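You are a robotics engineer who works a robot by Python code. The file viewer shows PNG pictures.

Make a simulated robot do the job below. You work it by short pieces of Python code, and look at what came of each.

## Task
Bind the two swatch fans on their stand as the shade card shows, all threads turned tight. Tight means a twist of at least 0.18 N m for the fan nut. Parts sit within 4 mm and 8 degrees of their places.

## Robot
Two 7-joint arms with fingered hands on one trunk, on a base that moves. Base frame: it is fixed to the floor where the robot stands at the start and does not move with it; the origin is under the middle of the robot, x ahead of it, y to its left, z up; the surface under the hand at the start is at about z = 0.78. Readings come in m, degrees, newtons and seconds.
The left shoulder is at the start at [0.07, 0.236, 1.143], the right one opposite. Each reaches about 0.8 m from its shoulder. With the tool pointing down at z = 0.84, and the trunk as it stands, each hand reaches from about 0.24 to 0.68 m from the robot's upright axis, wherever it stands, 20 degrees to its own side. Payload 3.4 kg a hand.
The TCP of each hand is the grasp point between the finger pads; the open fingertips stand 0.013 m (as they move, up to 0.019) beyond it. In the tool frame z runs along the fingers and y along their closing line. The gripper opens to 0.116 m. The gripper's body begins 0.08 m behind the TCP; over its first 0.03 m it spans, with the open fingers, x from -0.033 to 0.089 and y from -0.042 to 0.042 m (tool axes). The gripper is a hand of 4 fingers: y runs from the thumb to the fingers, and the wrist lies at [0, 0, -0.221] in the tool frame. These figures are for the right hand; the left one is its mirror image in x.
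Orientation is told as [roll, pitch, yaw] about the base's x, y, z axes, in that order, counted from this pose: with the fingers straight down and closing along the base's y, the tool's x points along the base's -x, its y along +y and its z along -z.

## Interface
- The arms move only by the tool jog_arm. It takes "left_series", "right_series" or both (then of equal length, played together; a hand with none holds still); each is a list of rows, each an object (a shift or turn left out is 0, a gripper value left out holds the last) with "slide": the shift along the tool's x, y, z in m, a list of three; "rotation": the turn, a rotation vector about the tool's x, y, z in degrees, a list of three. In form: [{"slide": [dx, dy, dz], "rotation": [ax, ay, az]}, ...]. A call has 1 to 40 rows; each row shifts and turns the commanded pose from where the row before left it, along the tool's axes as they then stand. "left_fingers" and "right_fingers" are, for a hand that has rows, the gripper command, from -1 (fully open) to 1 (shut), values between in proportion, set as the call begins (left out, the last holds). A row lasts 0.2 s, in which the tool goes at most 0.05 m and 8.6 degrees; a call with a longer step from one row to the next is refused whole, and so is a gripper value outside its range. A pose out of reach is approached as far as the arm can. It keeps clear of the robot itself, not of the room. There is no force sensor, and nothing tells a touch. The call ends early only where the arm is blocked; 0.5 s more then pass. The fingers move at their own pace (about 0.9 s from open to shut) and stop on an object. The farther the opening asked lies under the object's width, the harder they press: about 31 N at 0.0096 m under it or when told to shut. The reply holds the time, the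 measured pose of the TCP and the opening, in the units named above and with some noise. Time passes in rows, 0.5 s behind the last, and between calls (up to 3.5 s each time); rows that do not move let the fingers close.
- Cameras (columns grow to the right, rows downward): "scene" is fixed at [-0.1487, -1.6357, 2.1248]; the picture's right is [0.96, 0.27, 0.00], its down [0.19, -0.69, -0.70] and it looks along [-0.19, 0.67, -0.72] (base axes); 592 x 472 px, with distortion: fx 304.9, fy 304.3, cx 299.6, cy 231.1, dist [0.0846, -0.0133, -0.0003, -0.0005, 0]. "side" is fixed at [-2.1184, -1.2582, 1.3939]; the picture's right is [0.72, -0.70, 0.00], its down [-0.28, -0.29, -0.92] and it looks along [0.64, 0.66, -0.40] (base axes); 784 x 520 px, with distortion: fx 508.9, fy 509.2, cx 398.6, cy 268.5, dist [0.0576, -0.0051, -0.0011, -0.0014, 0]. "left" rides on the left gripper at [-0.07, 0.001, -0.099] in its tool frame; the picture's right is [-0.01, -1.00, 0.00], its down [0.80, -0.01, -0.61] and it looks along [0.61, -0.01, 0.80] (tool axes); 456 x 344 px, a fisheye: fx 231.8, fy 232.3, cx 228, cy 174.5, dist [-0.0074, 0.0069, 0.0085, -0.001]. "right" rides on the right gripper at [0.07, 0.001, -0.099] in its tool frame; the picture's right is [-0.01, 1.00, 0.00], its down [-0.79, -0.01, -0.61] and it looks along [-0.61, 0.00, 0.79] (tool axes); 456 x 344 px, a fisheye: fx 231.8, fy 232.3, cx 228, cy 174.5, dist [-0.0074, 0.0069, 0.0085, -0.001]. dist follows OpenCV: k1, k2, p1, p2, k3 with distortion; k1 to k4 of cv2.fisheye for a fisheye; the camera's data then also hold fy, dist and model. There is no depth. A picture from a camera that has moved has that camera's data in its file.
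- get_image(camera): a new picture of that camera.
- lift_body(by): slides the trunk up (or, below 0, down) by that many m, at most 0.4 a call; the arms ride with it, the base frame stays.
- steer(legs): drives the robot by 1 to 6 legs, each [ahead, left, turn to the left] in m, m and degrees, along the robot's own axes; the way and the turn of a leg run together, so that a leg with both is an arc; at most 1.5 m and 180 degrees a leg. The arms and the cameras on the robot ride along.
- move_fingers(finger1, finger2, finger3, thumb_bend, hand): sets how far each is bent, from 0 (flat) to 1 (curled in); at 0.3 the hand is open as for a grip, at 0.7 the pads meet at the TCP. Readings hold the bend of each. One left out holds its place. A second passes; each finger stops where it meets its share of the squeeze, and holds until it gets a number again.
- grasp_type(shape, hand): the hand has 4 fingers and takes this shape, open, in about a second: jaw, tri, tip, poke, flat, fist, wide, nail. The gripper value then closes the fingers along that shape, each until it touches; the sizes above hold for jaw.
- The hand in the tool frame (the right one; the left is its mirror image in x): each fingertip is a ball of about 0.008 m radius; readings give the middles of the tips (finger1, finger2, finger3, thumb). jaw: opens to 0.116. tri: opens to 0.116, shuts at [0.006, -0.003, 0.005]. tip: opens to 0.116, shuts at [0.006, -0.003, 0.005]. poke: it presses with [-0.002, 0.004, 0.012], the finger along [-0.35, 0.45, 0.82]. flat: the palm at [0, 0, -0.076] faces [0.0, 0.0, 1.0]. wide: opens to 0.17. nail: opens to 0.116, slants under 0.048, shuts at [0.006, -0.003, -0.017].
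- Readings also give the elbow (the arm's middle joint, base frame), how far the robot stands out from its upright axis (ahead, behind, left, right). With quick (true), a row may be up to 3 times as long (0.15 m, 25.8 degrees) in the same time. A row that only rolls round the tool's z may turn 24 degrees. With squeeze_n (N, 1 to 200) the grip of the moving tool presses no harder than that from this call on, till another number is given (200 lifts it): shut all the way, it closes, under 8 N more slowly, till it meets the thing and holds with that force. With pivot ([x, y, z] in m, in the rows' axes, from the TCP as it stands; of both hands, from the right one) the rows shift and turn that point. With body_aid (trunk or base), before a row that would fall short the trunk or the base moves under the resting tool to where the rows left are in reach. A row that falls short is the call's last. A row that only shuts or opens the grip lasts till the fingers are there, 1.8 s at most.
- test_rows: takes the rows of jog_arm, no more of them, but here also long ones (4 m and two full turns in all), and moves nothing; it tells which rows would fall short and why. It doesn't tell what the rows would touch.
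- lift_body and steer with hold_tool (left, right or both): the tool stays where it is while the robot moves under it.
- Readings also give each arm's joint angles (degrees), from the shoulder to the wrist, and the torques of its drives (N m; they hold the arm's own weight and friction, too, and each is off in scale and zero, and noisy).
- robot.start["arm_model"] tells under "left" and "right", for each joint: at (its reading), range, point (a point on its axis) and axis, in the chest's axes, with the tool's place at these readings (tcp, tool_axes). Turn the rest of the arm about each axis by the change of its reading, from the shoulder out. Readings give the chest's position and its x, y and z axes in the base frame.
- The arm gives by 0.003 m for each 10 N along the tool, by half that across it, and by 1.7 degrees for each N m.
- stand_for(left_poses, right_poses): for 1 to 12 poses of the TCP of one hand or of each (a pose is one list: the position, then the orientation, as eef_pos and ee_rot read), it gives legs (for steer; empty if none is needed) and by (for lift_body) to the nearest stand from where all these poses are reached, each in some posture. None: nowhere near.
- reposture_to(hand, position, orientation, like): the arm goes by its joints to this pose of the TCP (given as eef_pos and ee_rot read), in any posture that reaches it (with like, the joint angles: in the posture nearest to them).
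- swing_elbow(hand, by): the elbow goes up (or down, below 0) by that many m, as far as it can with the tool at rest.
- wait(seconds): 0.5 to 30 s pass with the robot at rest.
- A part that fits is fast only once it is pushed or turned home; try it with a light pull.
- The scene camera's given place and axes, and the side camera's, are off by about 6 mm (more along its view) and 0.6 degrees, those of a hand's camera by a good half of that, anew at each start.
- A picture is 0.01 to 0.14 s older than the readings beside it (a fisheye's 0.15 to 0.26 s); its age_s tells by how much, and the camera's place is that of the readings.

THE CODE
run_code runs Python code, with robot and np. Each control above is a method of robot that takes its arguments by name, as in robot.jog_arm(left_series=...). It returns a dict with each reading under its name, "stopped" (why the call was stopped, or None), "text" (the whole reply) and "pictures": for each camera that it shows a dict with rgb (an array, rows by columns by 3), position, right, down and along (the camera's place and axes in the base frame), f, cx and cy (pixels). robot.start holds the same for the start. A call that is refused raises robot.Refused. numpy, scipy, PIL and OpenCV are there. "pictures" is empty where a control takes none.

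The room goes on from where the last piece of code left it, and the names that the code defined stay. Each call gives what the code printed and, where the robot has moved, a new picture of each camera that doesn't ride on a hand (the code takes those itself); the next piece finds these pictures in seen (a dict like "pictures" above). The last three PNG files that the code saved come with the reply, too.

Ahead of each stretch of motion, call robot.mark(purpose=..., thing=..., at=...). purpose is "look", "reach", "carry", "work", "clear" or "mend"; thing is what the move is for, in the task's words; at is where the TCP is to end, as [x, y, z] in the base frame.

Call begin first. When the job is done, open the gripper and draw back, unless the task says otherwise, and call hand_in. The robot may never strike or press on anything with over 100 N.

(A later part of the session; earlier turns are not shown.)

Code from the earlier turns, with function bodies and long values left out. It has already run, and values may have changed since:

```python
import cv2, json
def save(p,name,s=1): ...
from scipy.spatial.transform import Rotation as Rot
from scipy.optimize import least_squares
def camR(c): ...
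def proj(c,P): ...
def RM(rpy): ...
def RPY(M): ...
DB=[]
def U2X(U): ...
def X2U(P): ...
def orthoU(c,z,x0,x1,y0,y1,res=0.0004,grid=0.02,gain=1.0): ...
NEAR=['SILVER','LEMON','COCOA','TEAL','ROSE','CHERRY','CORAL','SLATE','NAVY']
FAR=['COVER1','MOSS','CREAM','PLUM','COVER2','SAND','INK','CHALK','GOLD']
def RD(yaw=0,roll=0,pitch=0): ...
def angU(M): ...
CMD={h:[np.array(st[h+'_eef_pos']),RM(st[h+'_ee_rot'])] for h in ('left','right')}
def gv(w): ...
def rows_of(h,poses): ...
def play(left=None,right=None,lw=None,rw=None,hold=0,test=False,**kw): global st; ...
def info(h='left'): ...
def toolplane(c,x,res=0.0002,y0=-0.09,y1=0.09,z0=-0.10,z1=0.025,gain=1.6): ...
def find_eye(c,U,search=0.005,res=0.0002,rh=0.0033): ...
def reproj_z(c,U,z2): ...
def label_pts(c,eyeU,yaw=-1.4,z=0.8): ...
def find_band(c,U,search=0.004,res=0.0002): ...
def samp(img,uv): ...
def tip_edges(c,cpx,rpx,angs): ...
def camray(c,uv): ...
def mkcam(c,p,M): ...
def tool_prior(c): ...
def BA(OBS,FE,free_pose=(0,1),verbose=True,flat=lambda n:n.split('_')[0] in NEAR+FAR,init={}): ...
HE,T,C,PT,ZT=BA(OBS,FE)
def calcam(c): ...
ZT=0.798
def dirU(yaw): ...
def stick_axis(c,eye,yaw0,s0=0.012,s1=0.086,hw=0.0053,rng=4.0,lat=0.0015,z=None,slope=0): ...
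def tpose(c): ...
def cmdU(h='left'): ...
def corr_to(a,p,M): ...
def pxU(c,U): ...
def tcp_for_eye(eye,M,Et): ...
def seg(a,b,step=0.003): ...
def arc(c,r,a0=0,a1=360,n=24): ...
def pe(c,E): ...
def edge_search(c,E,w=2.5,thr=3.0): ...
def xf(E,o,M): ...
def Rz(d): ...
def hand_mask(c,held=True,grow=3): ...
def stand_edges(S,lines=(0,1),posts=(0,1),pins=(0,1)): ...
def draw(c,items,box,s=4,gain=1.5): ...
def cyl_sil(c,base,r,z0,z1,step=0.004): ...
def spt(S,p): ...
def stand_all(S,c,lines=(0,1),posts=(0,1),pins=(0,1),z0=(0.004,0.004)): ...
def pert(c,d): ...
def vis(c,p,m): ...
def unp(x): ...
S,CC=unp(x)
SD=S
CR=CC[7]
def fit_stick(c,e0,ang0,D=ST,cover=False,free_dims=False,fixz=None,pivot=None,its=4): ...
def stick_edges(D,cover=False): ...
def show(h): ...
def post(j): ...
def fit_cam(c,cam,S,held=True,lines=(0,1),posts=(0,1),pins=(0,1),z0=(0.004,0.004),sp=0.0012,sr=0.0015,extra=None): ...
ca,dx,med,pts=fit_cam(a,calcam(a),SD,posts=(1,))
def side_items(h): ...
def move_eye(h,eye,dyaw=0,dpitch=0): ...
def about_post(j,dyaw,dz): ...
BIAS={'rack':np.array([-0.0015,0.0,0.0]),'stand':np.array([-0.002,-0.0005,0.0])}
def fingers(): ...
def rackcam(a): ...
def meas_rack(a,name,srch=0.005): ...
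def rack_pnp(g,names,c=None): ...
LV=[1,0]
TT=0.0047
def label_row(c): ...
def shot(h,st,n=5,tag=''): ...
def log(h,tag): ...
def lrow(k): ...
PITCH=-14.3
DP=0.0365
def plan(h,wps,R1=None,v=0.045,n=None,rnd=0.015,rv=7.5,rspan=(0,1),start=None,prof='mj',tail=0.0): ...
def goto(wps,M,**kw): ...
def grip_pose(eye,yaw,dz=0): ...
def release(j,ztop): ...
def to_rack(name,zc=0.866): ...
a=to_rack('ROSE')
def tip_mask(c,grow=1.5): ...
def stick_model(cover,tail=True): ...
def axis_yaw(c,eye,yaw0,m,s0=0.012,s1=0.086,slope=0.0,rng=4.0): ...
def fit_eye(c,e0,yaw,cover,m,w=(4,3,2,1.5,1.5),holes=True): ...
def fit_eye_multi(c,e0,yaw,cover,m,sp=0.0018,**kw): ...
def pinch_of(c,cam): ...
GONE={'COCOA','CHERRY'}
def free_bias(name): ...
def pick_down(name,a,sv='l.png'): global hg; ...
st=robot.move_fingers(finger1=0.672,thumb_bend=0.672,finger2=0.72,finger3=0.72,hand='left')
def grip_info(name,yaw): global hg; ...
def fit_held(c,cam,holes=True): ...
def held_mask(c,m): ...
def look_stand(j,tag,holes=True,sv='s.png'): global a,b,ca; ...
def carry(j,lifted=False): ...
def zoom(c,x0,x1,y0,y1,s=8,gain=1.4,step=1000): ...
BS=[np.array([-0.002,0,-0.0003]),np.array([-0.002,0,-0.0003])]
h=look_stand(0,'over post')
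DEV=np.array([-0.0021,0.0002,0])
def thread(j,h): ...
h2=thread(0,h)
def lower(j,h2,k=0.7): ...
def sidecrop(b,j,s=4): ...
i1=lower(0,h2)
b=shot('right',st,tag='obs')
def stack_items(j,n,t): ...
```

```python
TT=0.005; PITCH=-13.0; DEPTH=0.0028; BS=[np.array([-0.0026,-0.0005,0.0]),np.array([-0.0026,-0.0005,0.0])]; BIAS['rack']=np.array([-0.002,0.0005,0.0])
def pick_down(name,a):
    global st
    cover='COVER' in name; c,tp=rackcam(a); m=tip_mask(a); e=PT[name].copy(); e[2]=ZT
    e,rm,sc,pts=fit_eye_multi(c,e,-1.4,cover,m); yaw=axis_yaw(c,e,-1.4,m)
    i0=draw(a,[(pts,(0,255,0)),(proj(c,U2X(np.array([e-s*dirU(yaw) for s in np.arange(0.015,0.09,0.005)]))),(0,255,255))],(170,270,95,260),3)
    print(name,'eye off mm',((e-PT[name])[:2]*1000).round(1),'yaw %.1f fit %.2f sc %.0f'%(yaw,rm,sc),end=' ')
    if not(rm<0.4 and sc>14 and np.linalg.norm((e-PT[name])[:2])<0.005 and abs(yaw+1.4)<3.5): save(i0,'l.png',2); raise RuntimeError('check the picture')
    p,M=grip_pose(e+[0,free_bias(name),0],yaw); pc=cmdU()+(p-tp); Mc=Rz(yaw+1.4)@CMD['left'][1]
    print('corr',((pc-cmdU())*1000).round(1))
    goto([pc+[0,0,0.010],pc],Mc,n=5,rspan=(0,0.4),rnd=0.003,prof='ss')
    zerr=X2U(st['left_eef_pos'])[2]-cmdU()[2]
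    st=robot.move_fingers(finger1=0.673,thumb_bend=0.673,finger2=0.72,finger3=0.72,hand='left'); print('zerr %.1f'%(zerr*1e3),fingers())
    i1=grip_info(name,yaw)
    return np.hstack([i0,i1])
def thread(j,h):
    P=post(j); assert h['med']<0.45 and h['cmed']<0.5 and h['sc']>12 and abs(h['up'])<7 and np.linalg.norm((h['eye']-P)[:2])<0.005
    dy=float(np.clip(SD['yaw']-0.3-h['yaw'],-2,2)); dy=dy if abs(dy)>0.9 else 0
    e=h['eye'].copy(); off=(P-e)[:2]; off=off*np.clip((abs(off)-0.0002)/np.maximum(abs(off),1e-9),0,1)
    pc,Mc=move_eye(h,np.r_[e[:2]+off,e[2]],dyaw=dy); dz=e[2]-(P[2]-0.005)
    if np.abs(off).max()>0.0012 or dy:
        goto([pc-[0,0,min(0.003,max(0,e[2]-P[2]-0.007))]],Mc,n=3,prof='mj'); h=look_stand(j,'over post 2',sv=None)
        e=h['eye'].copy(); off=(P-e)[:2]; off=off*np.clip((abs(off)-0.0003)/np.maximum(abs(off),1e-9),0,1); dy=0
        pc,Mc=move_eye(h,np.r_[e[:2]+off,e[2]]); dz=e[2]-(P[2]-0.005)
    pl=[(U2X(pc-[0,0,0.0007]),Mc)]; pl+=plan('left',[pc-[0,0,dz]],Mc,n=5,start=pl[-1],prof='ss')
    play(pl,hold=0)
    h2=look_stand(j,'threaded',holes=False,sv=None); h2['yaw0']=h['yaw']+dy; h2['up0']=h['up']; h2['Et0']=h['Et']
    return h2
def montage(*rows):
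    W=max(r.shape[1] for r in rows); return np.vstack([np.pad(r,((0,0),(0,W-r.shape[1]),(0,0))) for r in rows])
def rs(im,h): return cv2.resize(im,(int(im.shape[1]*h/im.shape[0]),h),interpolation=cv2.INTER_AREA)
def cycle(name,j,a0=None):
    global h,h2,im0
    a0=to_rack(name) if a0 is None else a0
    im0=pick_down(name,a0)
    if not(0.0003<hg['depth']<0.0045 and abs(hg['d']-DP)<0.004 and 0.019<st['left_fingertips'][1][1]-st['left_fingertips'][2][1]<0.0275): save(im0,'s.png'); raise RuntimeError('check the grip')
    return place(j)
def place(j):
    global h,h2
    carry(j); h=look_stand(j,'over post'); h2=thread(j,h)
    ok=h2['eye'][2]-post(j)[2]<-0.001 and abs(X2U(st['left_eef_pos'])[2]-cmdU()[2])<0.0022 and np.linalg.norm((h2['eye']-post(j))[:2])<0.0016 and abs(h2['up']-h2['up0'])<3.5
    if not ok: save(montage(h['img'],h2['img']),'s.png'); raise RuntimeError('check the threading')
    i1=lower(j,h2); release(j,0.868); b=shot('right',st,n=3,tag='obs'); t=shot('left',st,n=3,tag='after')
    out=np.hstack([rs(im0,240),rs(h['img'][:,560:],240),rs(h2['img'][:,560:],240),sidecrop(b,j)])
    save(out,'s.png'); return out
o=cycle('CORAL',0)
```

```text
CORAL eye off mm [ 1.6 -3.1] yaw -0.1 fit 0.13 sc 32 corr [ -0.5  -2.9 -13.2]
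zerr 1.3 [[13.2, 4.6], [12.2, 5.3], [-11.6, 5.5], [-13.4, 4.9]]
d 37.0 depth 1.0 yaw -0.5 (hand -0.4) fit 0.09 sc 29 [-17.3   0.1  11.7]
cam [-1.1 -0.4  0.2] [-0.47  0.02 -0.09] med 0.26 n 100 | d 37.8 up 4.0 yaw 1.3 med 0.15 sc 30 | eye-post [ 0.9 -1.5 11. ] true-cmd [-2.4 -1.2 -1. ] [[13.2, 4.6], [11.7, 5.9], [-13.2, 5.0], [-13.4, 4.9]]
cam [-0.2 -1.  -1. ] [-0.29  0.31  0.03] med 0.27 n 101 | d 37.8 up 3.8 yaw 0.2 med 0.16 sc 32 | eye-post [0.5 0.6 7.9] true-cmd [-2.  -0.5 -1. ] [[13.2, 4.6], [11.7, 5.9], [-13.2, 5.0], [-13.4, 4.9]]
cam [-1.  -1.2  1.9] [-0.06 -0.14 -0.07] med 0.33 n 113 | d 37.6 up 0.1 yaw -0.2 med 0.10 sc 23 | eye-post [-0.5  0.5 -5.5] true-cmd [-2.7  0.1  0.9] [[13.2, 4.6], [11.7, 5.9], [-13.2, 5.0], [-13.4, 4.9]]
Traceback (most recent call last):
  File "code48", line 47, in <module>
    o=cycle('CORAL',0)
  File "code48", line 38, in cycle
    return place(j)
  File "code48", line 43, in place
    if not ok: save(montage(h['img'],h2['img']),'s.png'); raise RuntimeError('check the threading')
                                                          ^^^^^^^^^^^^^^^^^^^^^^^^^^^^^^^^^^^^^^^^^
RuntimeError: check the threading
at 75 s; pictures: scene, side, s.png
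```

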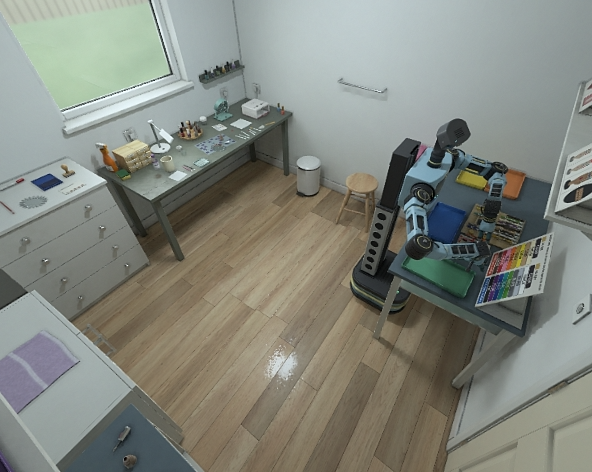

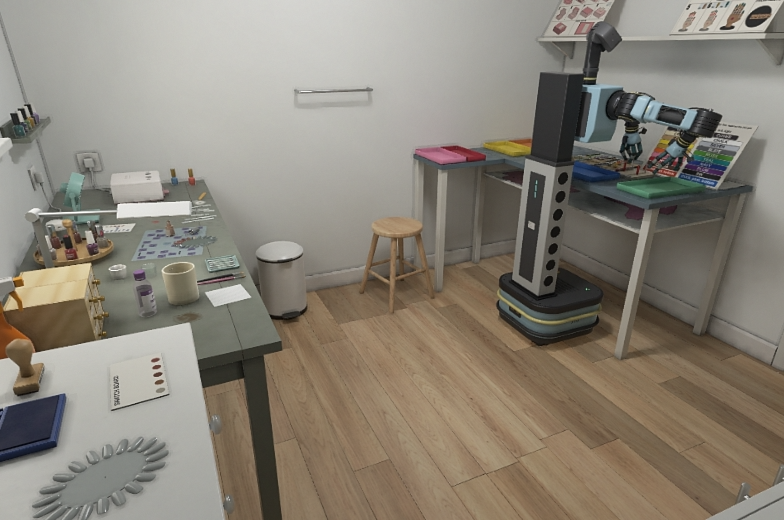

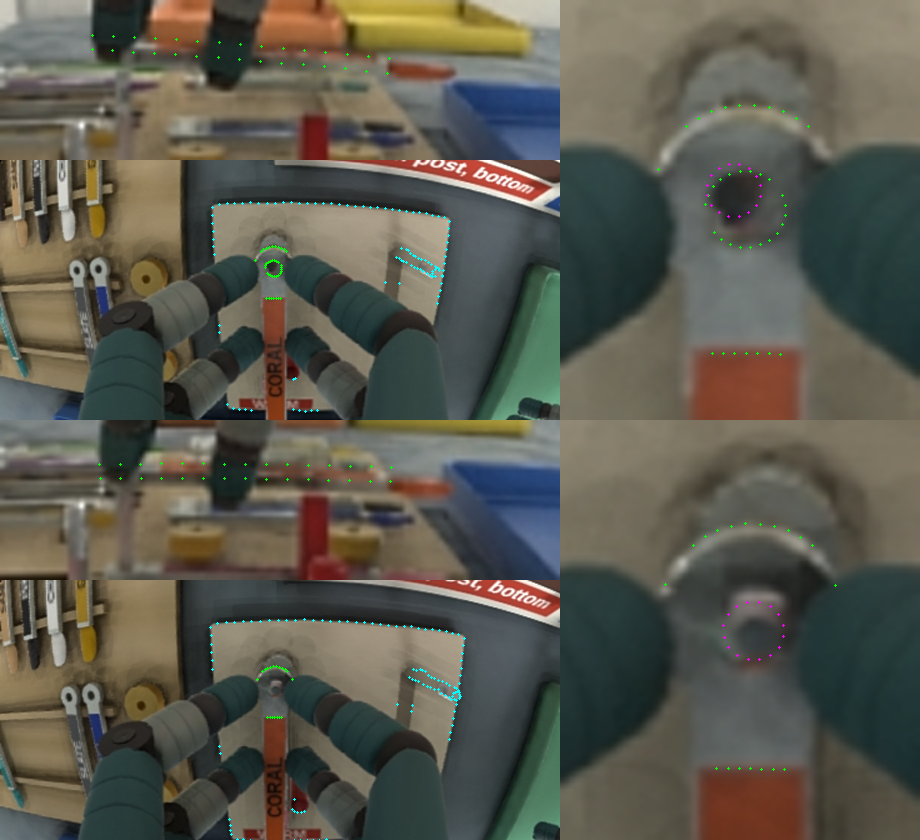

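```python
def fit_held(c,cam,holes=True):
    cover='COVER' in hg['name']; pn,pt,Mt=pinch_of(c,cam); m=tip_mask(c,0.5); depth=hg['depth']
    E0=stick_model(cover); E0=E0 if holes else E0[24:]
    if holes: E0=np.vstack([E0]+[seg([-s,-0.0035,0],[-s,0.0035,0],.001) for s in ((0.090,) if cover else (0.087,0.090))])
    yaw=hg['yaw']-hg['hyaw']+angU(Mt)[2]; e0=pt+X2U(Mt@hg['Et'])-pn; best=None
    def pose(x):
        M=Rot.from_euler('xyz',[0,-x[1],yaw],degrees=True).as_matrix(); return pn+M@np.array([x[0],x[2],depth]),M
    um,us=(2,2.5) if holes else (hg['up'],0.7)
    for u0 in ((0,2,4,6,-2) if holes else (um,)):
      for dl in (0,0.001,-0.001):
        x=np.array([hg['d'] if holes else hg['d2'],u0,(Rz(-yaw)@e0)[1]+dl])
        for w in (3,2,1.3):
            q,n,g=edge_search(cam,xf(E0,*pose(x)),w=w,thr=1.2); g&=vis(cam,pe(cam,xf(E0,*pose(x)))[0],m)
            res=lambda x:np.r_[(((proj(cam,U2X(xf(E0,*pose(x))[:,:3]))-q)*n).sum(1)/0.25)[g],(x[0]-hg['d'])/0.0005,(x[1]-um)/us*3]
            x=least_squares(res,x,loss='cauchy',f_scale=w,x_scale=[.001,1,.001]).x
        r=res(x)[:-2]*0.25; sc=np.exp(-(r/0.5)**2).sum()-0.2*(x[1]-um)**2
        if best is None or sc>best[0]: best=(sc,x,r,g)
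    sc,x,r,g=best; e,M=pose(x)
    if holes: hg['up']=x[1]; hg['d2']=x[0]
    y2=axis_yaw(cam,e,yaw,m,slope=np.tan(np.radians(x[1])),rng=2.5)
    return dict(eye=e,d=x[0],up=x[1],yaw=y2,med=np.median(abs(r)),n=int(g.sum()),sc=sc,Et=Mt.T@U2X(e-pt),tcp=pt,Mt=Mt,pts=(pe(cam,xf(E0,e,M))[0][g],))
def finish(j):
    i1=lower(j,h2); release(j,0.868); b=shot('right',st,n=3,tag='obs'); t=shot('left',st,n=3,tag='after')
    out=np.hstack([rs(im0,240),rs(h['img'][:,560:],240),rs(h2['img'][:,560:],240),sidecrop(b,j)])
    save(out,'s.png'); return out
def place(j):
    global h,h2
    carry(j); h=look_stand(j,'over post'); h2=thread(j,h)
    ok=h2['eye'][2]-post(j)[2]<-0.001 and abs(X2U(st['left_eef_pos'])[2]-cmdU()[2])<0.0025 and np.linalg.norm((h2['eye']-post(j))[:2])<0.0016 and h2['sc']>8
    if not ok: save(montage(h['img'],h2['img']),'s.png'); raise RuntimeError('check the threading')
    return finish(j)
o1=finish(0); DEPTH=0.0037
o2=cycle('GOLD',0); save(montage(o1,o2),'s.png')
```

```text
down err [-0.7  0.7 -0.7] [[12.1, 4.6], [9.2, 5.6], [-11.2, 5.9], [-14.0, 5.2]]
GOLD eye off mm [0.9 0.9] yaw -1.4 fit 0.28 sc 28 corr [ -0.8  -0.4 -14.1]
zerr 2.8 [[13.5, 6.1], [13.3, 5.5], [-10.3, 5.3], [-13.7, 5.1]]
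d 36.4 depth 1.9 yaw -2.3 (hand -1.2) fit 0.38 sc 23 [-16.9   0.1  10.8]
cam [-0.7  0.6 -0. ] [-0.56  0.37  0.04] med 0.28 n 95 | d 36.8 up -0.3 yaw 0.1 med 0.30 sc 33 | eye-post [0.3 3.3 9. ] true-cmd [-2.7  1.  -0.4] [[13.5, 6.1], [15.1, 5.1], [-9.2, 4.3], [-13.7, 5.1]]
cam [-0.7  0.5  1. ] [-0.41  0.04 -0.03] med 0.25 n 96 | d 36.7 up 0.1 yaw 0.1 med 0.31 sc 31 | eye-post [-0.6  0.1  6.9] true-cmd [-3.4  0.8 -0.7] [[13.5, 6.1], [15.1, 5.1], [-9.2, 4.3], [-13.7, 5.1]]
cam [-1.5 -0.5  1.2] [-0.25 -0.13 -0.11] med 0.23 n 95 | d 36.5 up -4.6 yaw 0.9 med 0.17 sc 14 | eye-post [-0.6 -0.5 -5.2] true-cmd [-3.5 -0.6  2.1] [[13.5, 6.1], [16.3, 5.3], [-8.1, 5.6], [-13.7, 5.1]]
down err [-0.5  0.2  1.7] [[13.6, 4.6], [16.3, 5.3], [-8.1, 5.6], [-13.7, 5.1]]
at 92 s; pictures: scene, side, s.png
```

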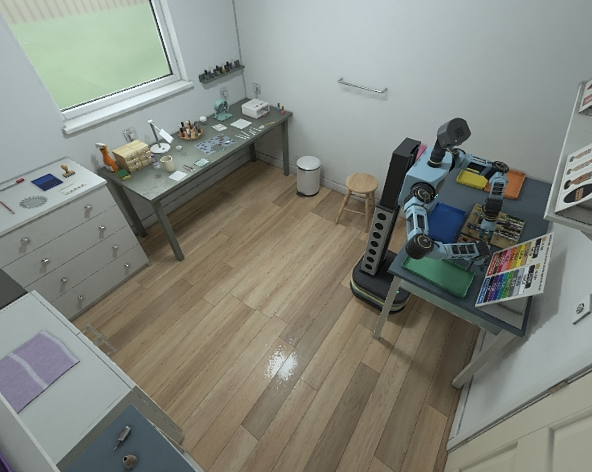

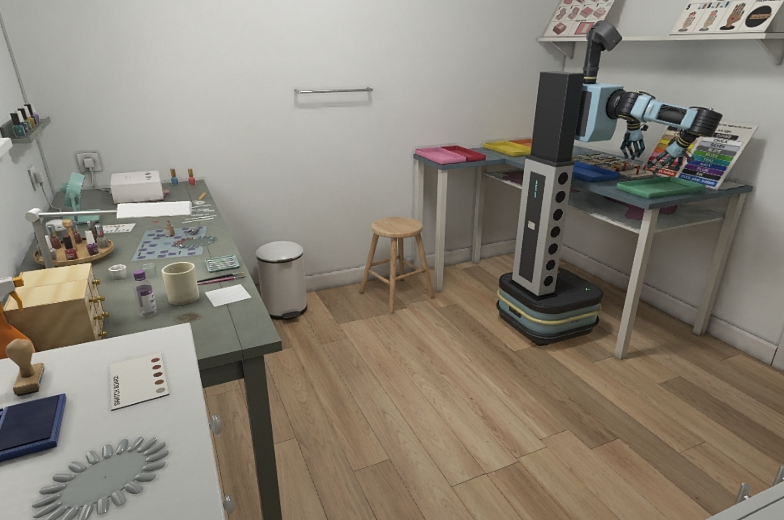

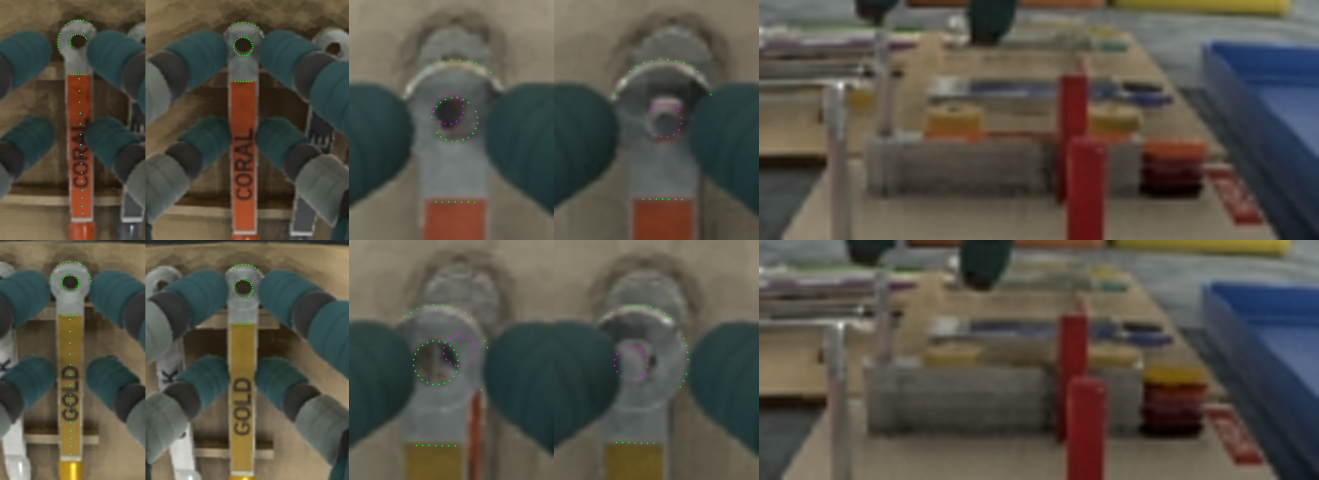

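```python
RB_=0.686; FB_=0.675
def pick_down(name,a):
    global st
    cover='COVER' in name; c,tp=rackcam(a); m=tip_mask(a); e=PT[name].copy(); e[2]=ZT
    e,rm,sc,pts=fit_eye_multi(c,e,-1.4,cover,m); yaw=axis_yaw(c,e,-1.4,m)
    i0=draw(a,[(pts,(0,255,0)),(proj(c,U2X(np.array([e-s*dirU(yaw) for s in np.arange(0.015,0.09,0.005)]))),(0,255,255))],(170,270,95,260),3,gain=2.2 if cover else 1.5)
    print(name,'eye off mm',((e-PT[name])[:2]*1000).round(1),'yaw %.1f fit %.2f sc %.0f'%(yaw,rm,sc),end=' ')
    if not(rm<0.4 and sc>14 and np.linalg.norm((e-PT[name])[:2])<0.005 and abs(yaw+1.4)<3.5): save(i0,'l.png',2); raise RuntimeError('check the picture')
    p,M=grip_pose(e+[0,free_bias(name),0],yaw); pc=cmdU()+(p-tp); Mc=Rz(yaw+1.4)@CMD['left'][1]
    print('corr',((pc-cmdU())*1000).round(1))
    goto([pc+[0,0,0.010],pc],Mc,n=5,rspan=(0,0.4),rnd=0.003,prof='ss')
    zerr=X2U(st['left_eef_pos'])[2]-cmdU()[2]
    st=robot.move_fingers(finger1=FB_,thumb_bend=FB_,finger2=RB_,finger3=RB_,hand='left'); print('zerr %.1f'%(zerr*1e3),fingers())
    i1=grip_info(name,yaw)
    return np.hstack([i0,i1])
DEPTH=0.0033
o1=cycle('LEMON',0)
```

```text
LEMON eye off mm [1.6 0.6] yaw -2.0 fit 0.31 sc 29 corr [ -0.1   0.5 -14. ]
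zerr 3.5 [[13.3, 3.7], [12.6, 5.6], [-11.8, 5.2], [-13.2, 5.4]]
d 36.4 depth 1.3 yaw -2.4 (hand -2.0) fit 0.15 sc 29 [-16.8  -0.2  11.3]
cam [-1.6 -1.7  0.4] [-0.1   0.01  0.01] med 0.28 n 97 | d 36.6 up 0.3 yaw -0.3 med 0.20 sc 35 | eye-post [ 0.1 -1.1 10.1] true-cmd [-2.7 -1.1  0.5] [[13.3, 3.7], [12.4, 5.2], [-11.9, 5.0], [-13.2, 5.4]]
cam [-1.1 -0.8  1.6] [-0.33 -0.01 -0.04] med 0.28 n 106 | d 36.8 up 0.2 yaw -0.1 med 0.13 sc 15 | eye-post [-0.2  0.5 -4.2] true-cmd [-3.2 -0.5  1.4] [[13.3, 3.7], [12.4, 5.2], [-11.9, 5.0], [-13.2, 5.4]]
down err [-1.5  0.3  1.2] [[13.3, 3.7], [12.4, 5.2], [-12.7, 4.0], [-13.2, 5.4]]
at 109 s; pictures: scene, side, s.png
```

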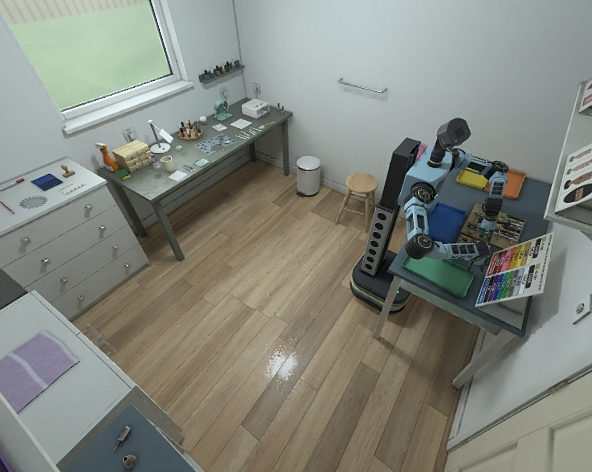

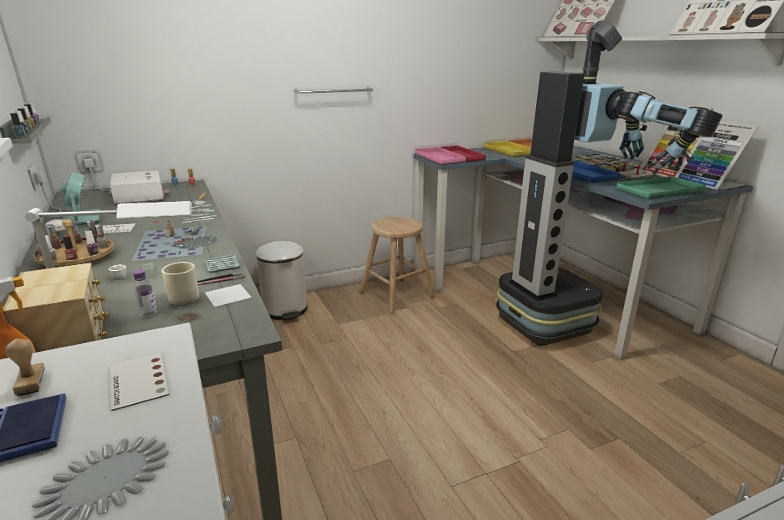

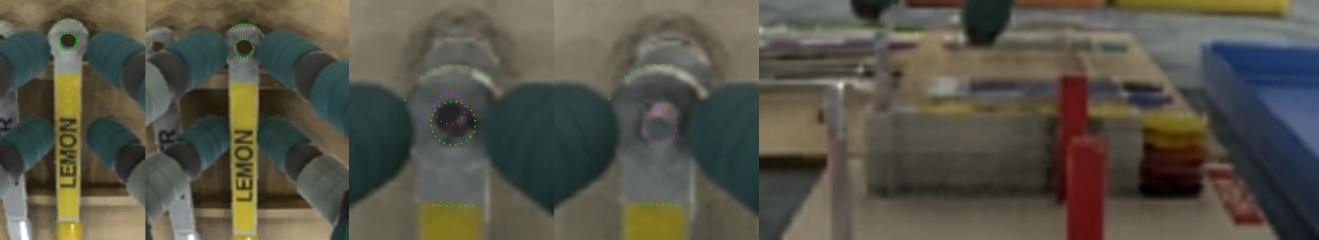

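```python
DEPTH=0.0029; PITCH=-13.8; BS=[np.array([-0.0027,-0.0009,0.0]),np.array([-0.0027,-0.0009,0.0])]
o1=cycle('SAND',0); o2=cycle('CREAM',0); save(montage(o1,o2),'s.png')
```

```text
SAND eye off mm [1.2 0.4] yaw -1.4 fit 0.18 sc 36 corr [  0.2  -0.3 -14.2]
zerr 2.7 [[11.8, 4.4], [12.7, 6.2], [-12.1, 6.4], [-11.6, 4.8]]
d 36.3 depth 1.1 yaw -1.2 (hand -1.2) fit 0.21 sc 28 [-16.5   0.1  12.1]
cam [-0.4 -1.3  0. ] [-0.25  0.01  0.04] med 0.24 n 98 | d 36.9 up 4.0 yaw 0.4 med 0.07 sc 35 | eye-post [-0.1  0.7 11.7] true-cmd [-3.2 -0.2 -0.3] [[11.8, 4.4], [12.7, 6.2], [-12.1, 6.4], [-11.6, 4.8]]
cam [-0.5  0.   1.4] [-0.21 -0.04 -0.14] med 0.32 n 107 | d 38.3 up 4.0 yaw -2.6 med 0.29 sc 8 | eye-post [ 0.5 -0.9 -3.8] true-cmd [-4.  -0.4  0.7] [[11.8, 4.4], [9.7, 5.6], [-12.6, 3.8], [-11.6, 4.8]]
Traceback (most recent call last):
  File "code51", line 3, in <module>
    o1=cycle('SAND',0); o2=cycle('CREAM',0); save(montage(o1,o2),'s.png')
  File "code48", line 38, in cycle
    return place(j)
  File "code49", line 31, in place
    if not ok: save(montage(h['img'],h2['img']),'s.png'); raise RuntimeError('check the threading')
                                                          ^^^^^^^^^^^^^^^^^^^^^^^^^^^^^^^^^^^^^^^^^
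RuntimeError: check the threading
at 118 s; pictures: scene, side, s.png
```

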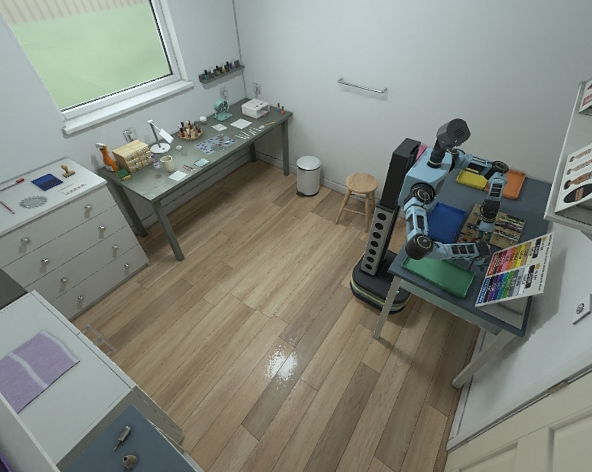

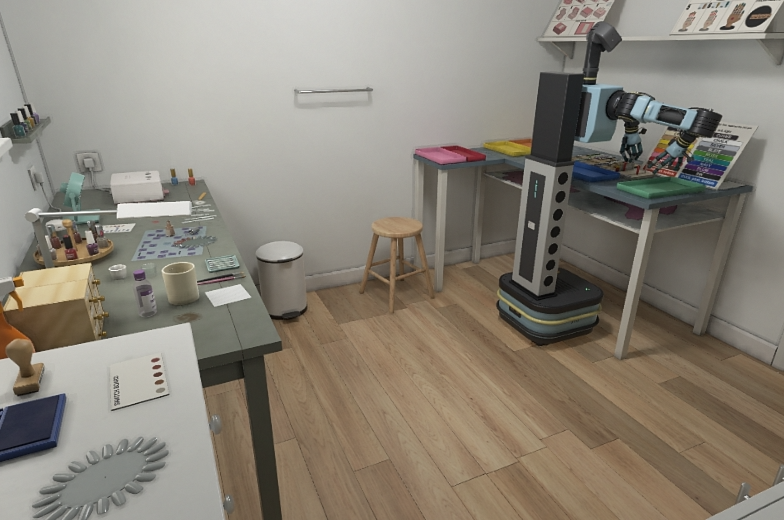

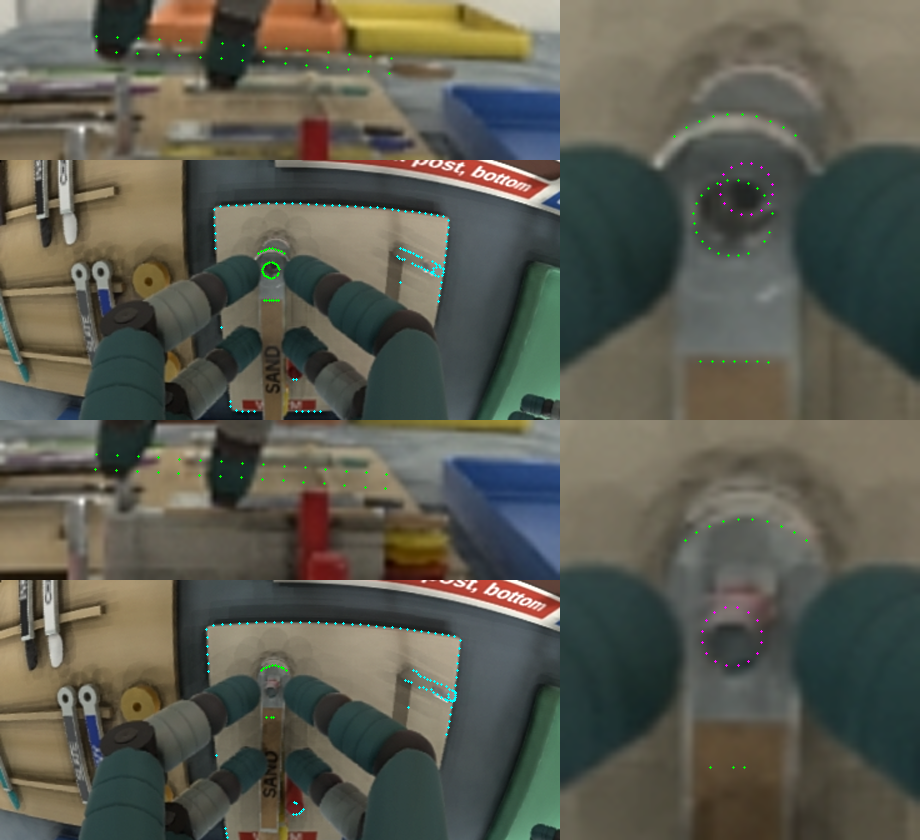

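```python
def release(j,ztop,wait=3):
    c0=cmdU(); robot.mark(purpose='clear',thing=hg['name'].rstrip('12')+' swatch',at=list(map(float,U2X([c0[0],c0[1],ztop]))))
    pl=[tuple(CMD['left'])]*wait+plan('left',[[c0[0],c0[1],ztop]],None,v=0.02,prof='ss')
    play(pl,lw=0.018); LV[j]+=1
release(0,0.868,0); b=shot('right',st,n=3,tag='obs'); t=shot('left',st,tag='after')
def topview(t,j,n,gain=1.5):
    lines=tuple(k for k in (0,1) if LV[k]==0); z0=tuple(0.004+0.005*LV[k] for k in (0,1))
    c,dx,med,pts=fit_cam(t,pert(calcam(t),np.r_[U2X(np.array([-0.002,0,0])),0,0,0]),SD,posts=(1-j,),lines=lines,z0=z0)
    e=spt(SD,[0,-j*SD['sp'],TT*n]); yaw=axis_yaw(c,e,SD['yaw'],tip_mask(t),rng=6)
    it=[(proj(c,U2X(np.array([spt(SD,[s,-j*SD['sp']+o,TT*n]) for s in np.arange(-0.09,-0.005,0.004) for o in (-0.0055,0.0055)]))),(0,255,0))]
    return yaw-SD['yaw'],draw(t,it,(170,270,85,265),3,gain)
y,im=topview(t,0,7); print('top stick yaw vs line',y)
save(np.hstack([im,np.ascontiguousarray(draw(b,stack_items(0,7,TT),(170,292,175,235),9)[::-1])]),'s.png')
```

```text
top stick yaw vs line -2.5000000000000124
at 119 s; pictures: scene, side, s.png
```

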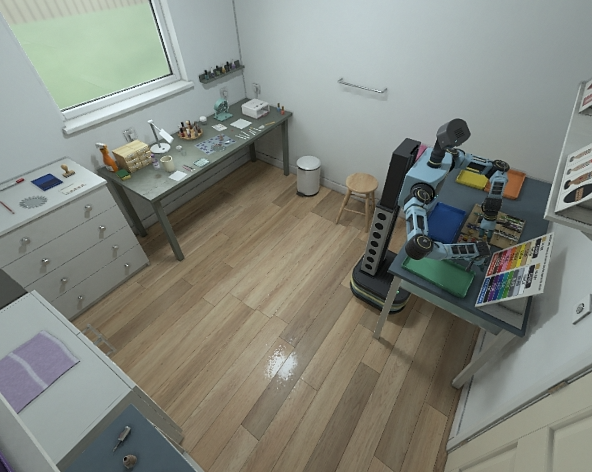

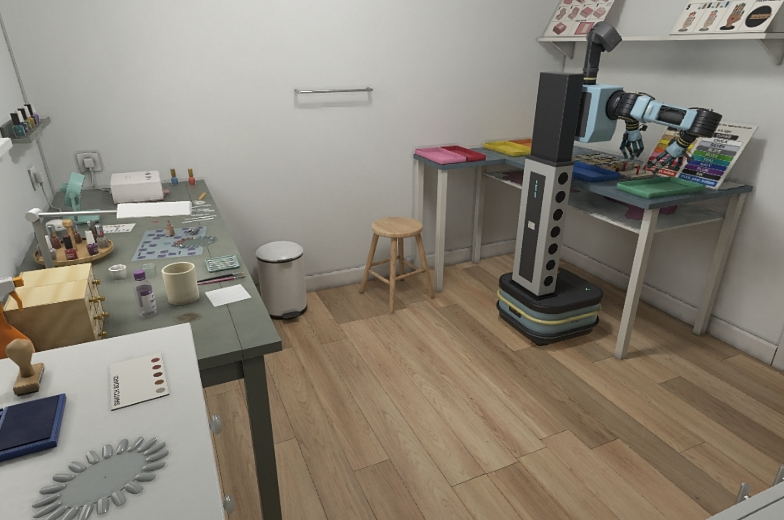

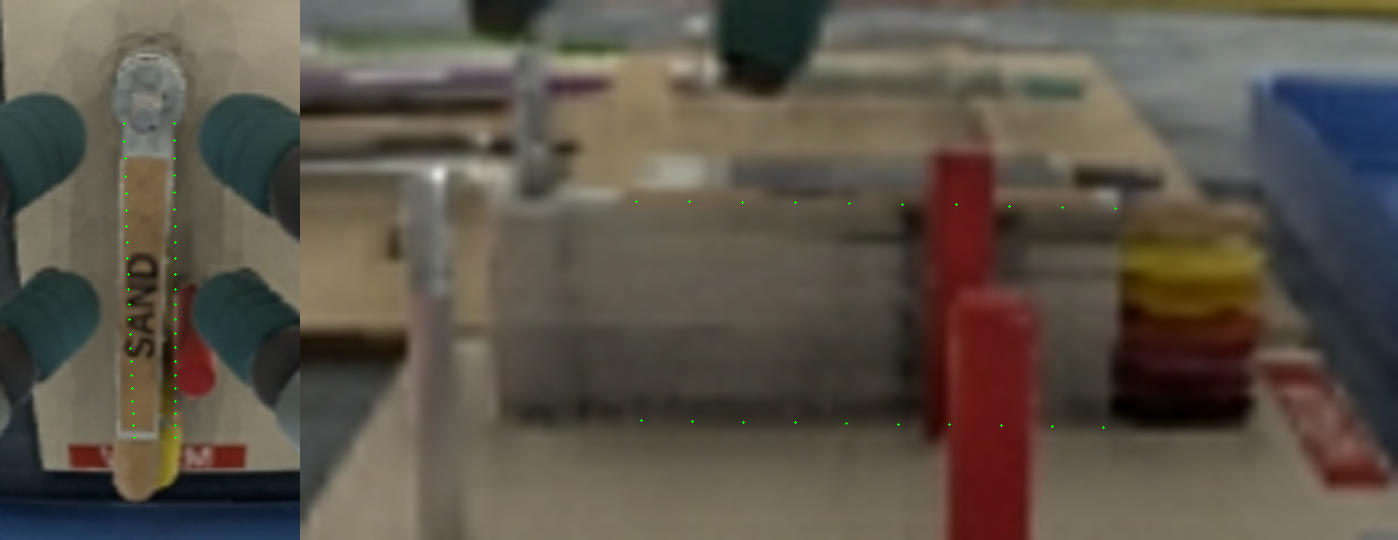

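```python
lines=(1,); c,dx,med,pts=fit_cam(t,pert(calcam(t),np.r_[U2X(np.array([-0.002,0,0])),0,0,0]),SD,posts=(1,),lines=lines,z0=(0.04,0.004))
pn,pt,Mt=pinch_of(t,c); want=spt(SD,[-0.040,-0.0004,0.0325]); d=want-pn; print(d*1e3)
robot.mark(purpose='mend',thing='SAND swatch',at=list(map(float,U2X(cmdU()+d))))
goto([cmdU()+d-[0,0,0.0008]],CMD['left'][1],v=0.015,prof='ss',lw=0.022)
st=robot.move_fingers(finger2=0.675,finger3=0.675,hand='left'); print(fingers())
LV[0]-=1; release(0,0.868,2); t=shot('left',st,tag='after'); b=shot('right',st,n=3,tag='obs')
y,im=topview(t,0,7); print('top stick yaw vs line',y,LV); save(np.hstack([im,rs(sidecrop(b,0),540)]),'s.png')
```

```text
[ -3.0827  -1.565  -32.3792]
[[17.9, 3.4], [12.5, 5.3], [-13.0, 4.7], [-18.6, 4.9]]
top stick yaw vs line 1.0999999999999748 [7, 0]
at 123 s; pictures: scene, side, s.png
```

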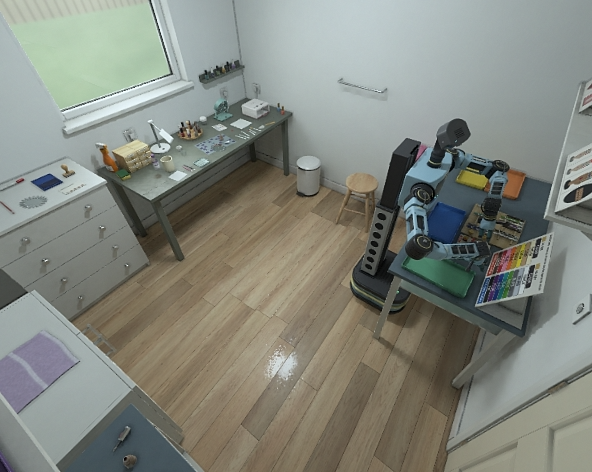

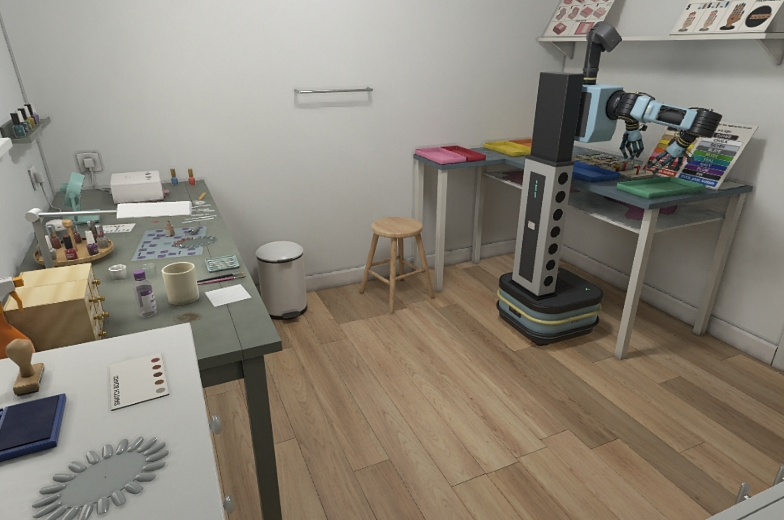

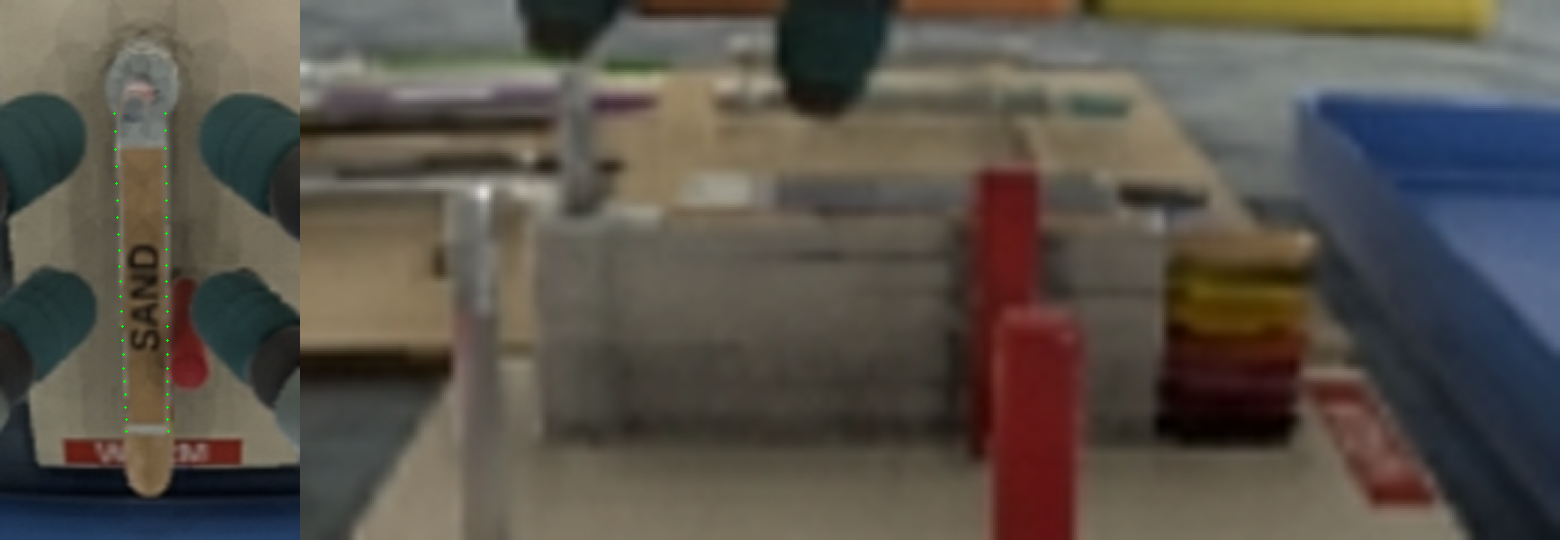

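```python
WP=0.011; PITCH=-14.4; DEPTH=0.0045; RB_=0.688
def pinch_of(c,cam):
    Mt=camR(cam)@HE['left'][1].T; pt=cam['position']-Mt@HE['left'][0]
    f=(c['tips'][1]+c['tips'][2])/2; return X2U(pt+Mt@np.array([0.019,f[1]*0.7,0.0015+0.7*f[2]])),X2U(pt),Mt
def depth_now():
    g=shot('left',st,n=1,tag='d'); return ZT-pinch_of(g,calcam(g))[0][2]
def grip_info(name,yaw):
    global hg
    cover='COVER' in name
    g=shot('left',st,tag='grip '+name); c=calcam(g); m=tip_mask(g,0.5); pn,pt,Mt=pinch_of(g,c)
    e,rm,sc,pts=fit_eye_multi(c,np.r_[(pn+DP*dirU(yaw))[:2],ZT],yaw,cover,m,sp=0.0012); y2=axis_yaw(c,e,yaw,m)
    dv=e-pn; hg=dict(d=np.hypot(dv[0],dv[1]),depth=dv[2],Et=Mt.T@U2X(e-pt),yaw=y2,hyaw=angU(Mt)[2],name=name); GONE.add(name)
    print('d %.1f depth %.1f yaw %.1f (hand %.1f) fit %.2f sc %.0f'%(hg['d']*1e3,hg['depth']*1e3,hg['yaw'],hg['hyaw'],rm,sc),(hg['Et']*1e3).round(1))
    return draw(g,[(pts,(0,255,0))],(150,290,95,260),3,gain=2.2 if cover else 1.5)
def pick_down(name,a):
    global st
    cover='COVER' in name; c,tp=rackcam(a); m=tip_mask(a); e=PT[name].copy(); e[2]=ZT
    e,rm,sc,pts=fit_eye_multi(c,e,-1.4,cover,m); yaw=axis_yaw(c,e,-1.4,m)
    i0=draw(a,[(pts,(0,255,0)),(proj(c,U2X(np.array([e-s*dirU(yaw) for s in np.arange(0.015,0.09,0.005)]))),(0,255,255))],(170,270,95,260),3,gain=2.2 if cover else 1.5)
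    print(name,'eye off mm',((e-PT[name])[:2]*1000).round(1),'yaw %.1f fit %.2f sc %.0f'%(yaw,rm,sc),end=' ')
    if not(rm<0.4 and sc>14 and np.linalg.norm((e-PT[name])[:2])<0.006 and abs(yaw+1.4)<3.5): save(i0,'l.png',2); raise RuntimeError('check the picture')
    row=NEAR if name in NEAR else FAR; i=row.index(name); nb=sum(1 for k in (i-1,i+1) if 0<=k<9 and row[k] not in GONE)
    p,M=grip_pose(e+[0,free_bias(name),0],yaw,dz=[0.0008,0,-0.0008][nb]); pc=cmdU()+(p-tp); Mc=Rz(yaw+1.4)@CMD['left'][1]
    print('corr',((pc-cmdU())*1000).round(1),end=' ')
    goto([pc+[0,0,0.012],pc],Mc,n=5,rspan=(0,0.4),rnd=0.003,prof='ss',hold=1 if nb else 0)
    dp=depth_now(); print('depth %.1f'%(dp*1e3),end=' ')
    if dp<0.0022:
        goto([cmdU()-[0,0,min(0.003,(0.0032-dp)*1.3)]],CMD['left'][1],n=2,prof='ss'); print('-> %.1f'%(depth_now()*1e3),end=' ')
    zerr=X2U(st['left_eef_pos'])[2]-cmdU()[2]
    st=robot.move_fingers(finger1=FB_,thumb_bend=FB_,finger2=RB_,finger3=RB_,hand='left'); print('zerr %.1f'%(zerr*1e3),fingers())
    return np.hstack([i0,grip_info(name,yaw)])
def cycle(name,j,a0=None):
    global h,h2,im0
    a0=to_rack(name) if a0 is None else a0
    im0=pick_down(name,a0)
    if not(0.0017<hg['depth']<0.0052 and abs(hg['d']-DP)<0.004 and 0.019<st['left_fingertips'][1][1]-st['left_fingertips'][2][1]<0.0275): save(im0,'s.png'); raise RuntimeError('check the grip')
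    return place(j)
def finish(j):
    i1=lower(j,h2); release(j,0.868); b=shot('right',st,n=3,tag='obs'); t=shot('left',st,n=3,tag='after')
    y,im=topview(t,j,LV[j],2.2 if 'COVER' in hg['name'] else 1.5); print('   lies at %.1f deg'%y,LV)
    out=np.hstack([rs(im0,240),rs(h['img'][:,560:],240),rs(h2['img'][:,560:],240),rs(im,240),sidecrop(b,j)])
    save(out,'s.png'); return out
o1=cycle('CREAM',0)
```

```text
CREAM eye off mm [ 0.9 -0.6] yaw -1.5 fit 0.12 sc 34 corr [ -0.1  -0.3 -15.3] depth 0.3 -> 0.3 zerr 8.8 [[12.8, 4.5], [12.7, 4.1], [-13.2, 3.4], [-12.4, 5.5]]
d 36.1 depth 0.1 yaw -1.5 (hand -1.3) fit 0.15 sc 31 [-16.   -0.1  12.9]
Traceback (most recent call last):
  File "code54", line 44, in <module>
    o1=cycle('CREAM',0)
  File "code54", line 37, in cycle
    if not(0.0017<hg['depth']<0.0052 and abs(hg['d']-DP)<0.004 and 0.019<st['left_fingertips'][1][1]-st['left_fingertips'][2][1]<0.0275): save(im0,'s.png'); raise RuntimeError('check the grip')
                                                                                                                                                             ^^^^^^^^^^^^^^^^^^^^^^^^^^^^^^^^^^^^
RuntimeError: check the grip
at 131 s; pictures: scene, side, s.png
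```

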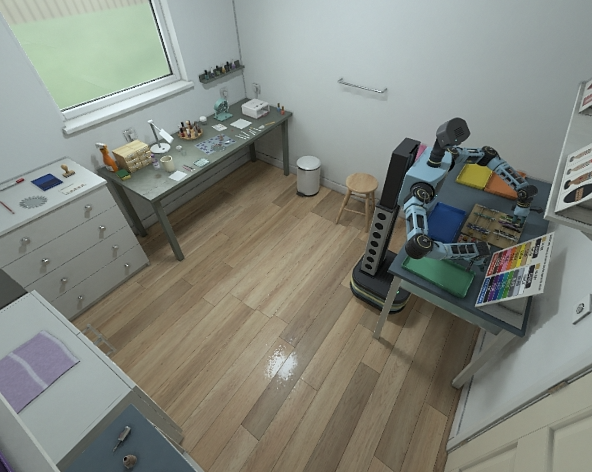

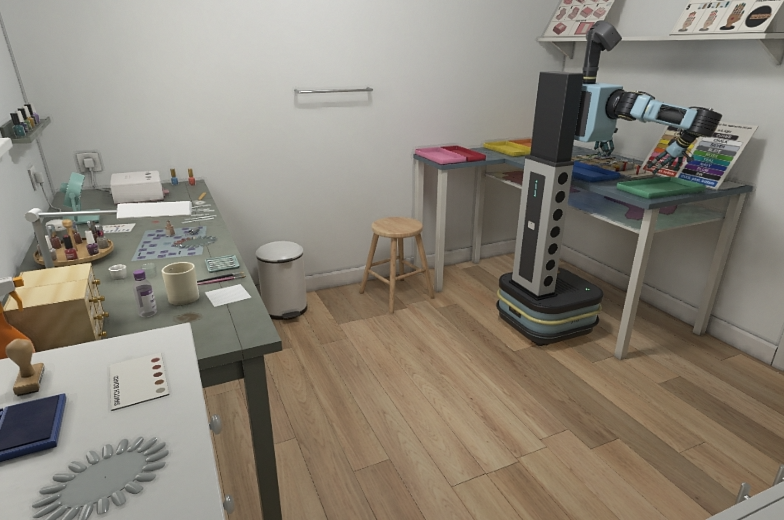

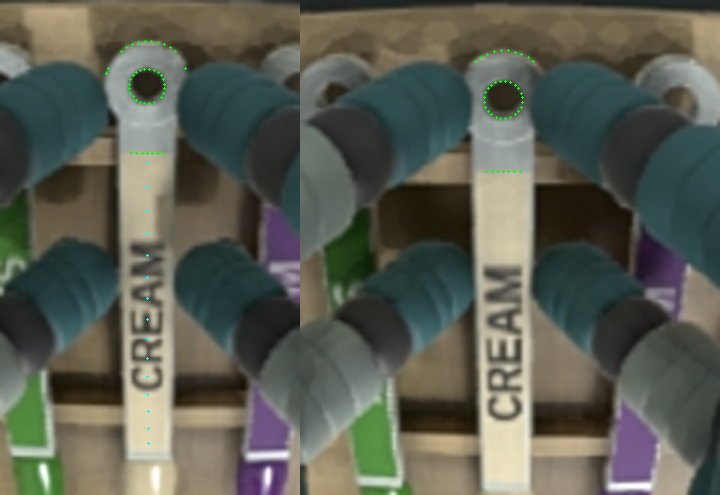

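```python
g=DB[-1]; c=calcam(g); m=tip_mask(g,0.5); print(st['left_joint torques'],angU(tpose(g)[1]))
# board top edges from two early calibrated views
for z in (0.784,0.787,0.790):
    out=[]
    for k,cc in ((4,C[4]),(6,C[6]),(8,C[8]),(5,C[5])):
        for nm,E in (('near',seg([0.4475,0.09,z],[0.4535,0.33,z],0.006)),('left',seg([0.47,0.3555,z],[0.70,0.350,z],0.006))):
            pass
ims=[]
for cc in (C[4],C[8],C[6],C[5]):
    ims.append(orthoU(cc,0.787,0.435,0.60,0.315,0.37,0.00025,grid=0.01,gain=1.5))
for cc in (C[4],CC[13],C[5]):
    ims.append(orthoU(cc,0.787,0.435,0.60,0.02,0.085,0.00025,grid=0.01,gain=1.5))
save(np.hstack(ims),'s.png')
save(zoom(g,100,340,70,280,4,gain=1.8),'l.png')
```

```text
[3.47, 0.05, 0.83, -0.49, 0.24, 0.18, 0.09] [  0.132  -14.0973  -1.2954]
at 131 s; pictures: s.png, l.png
```

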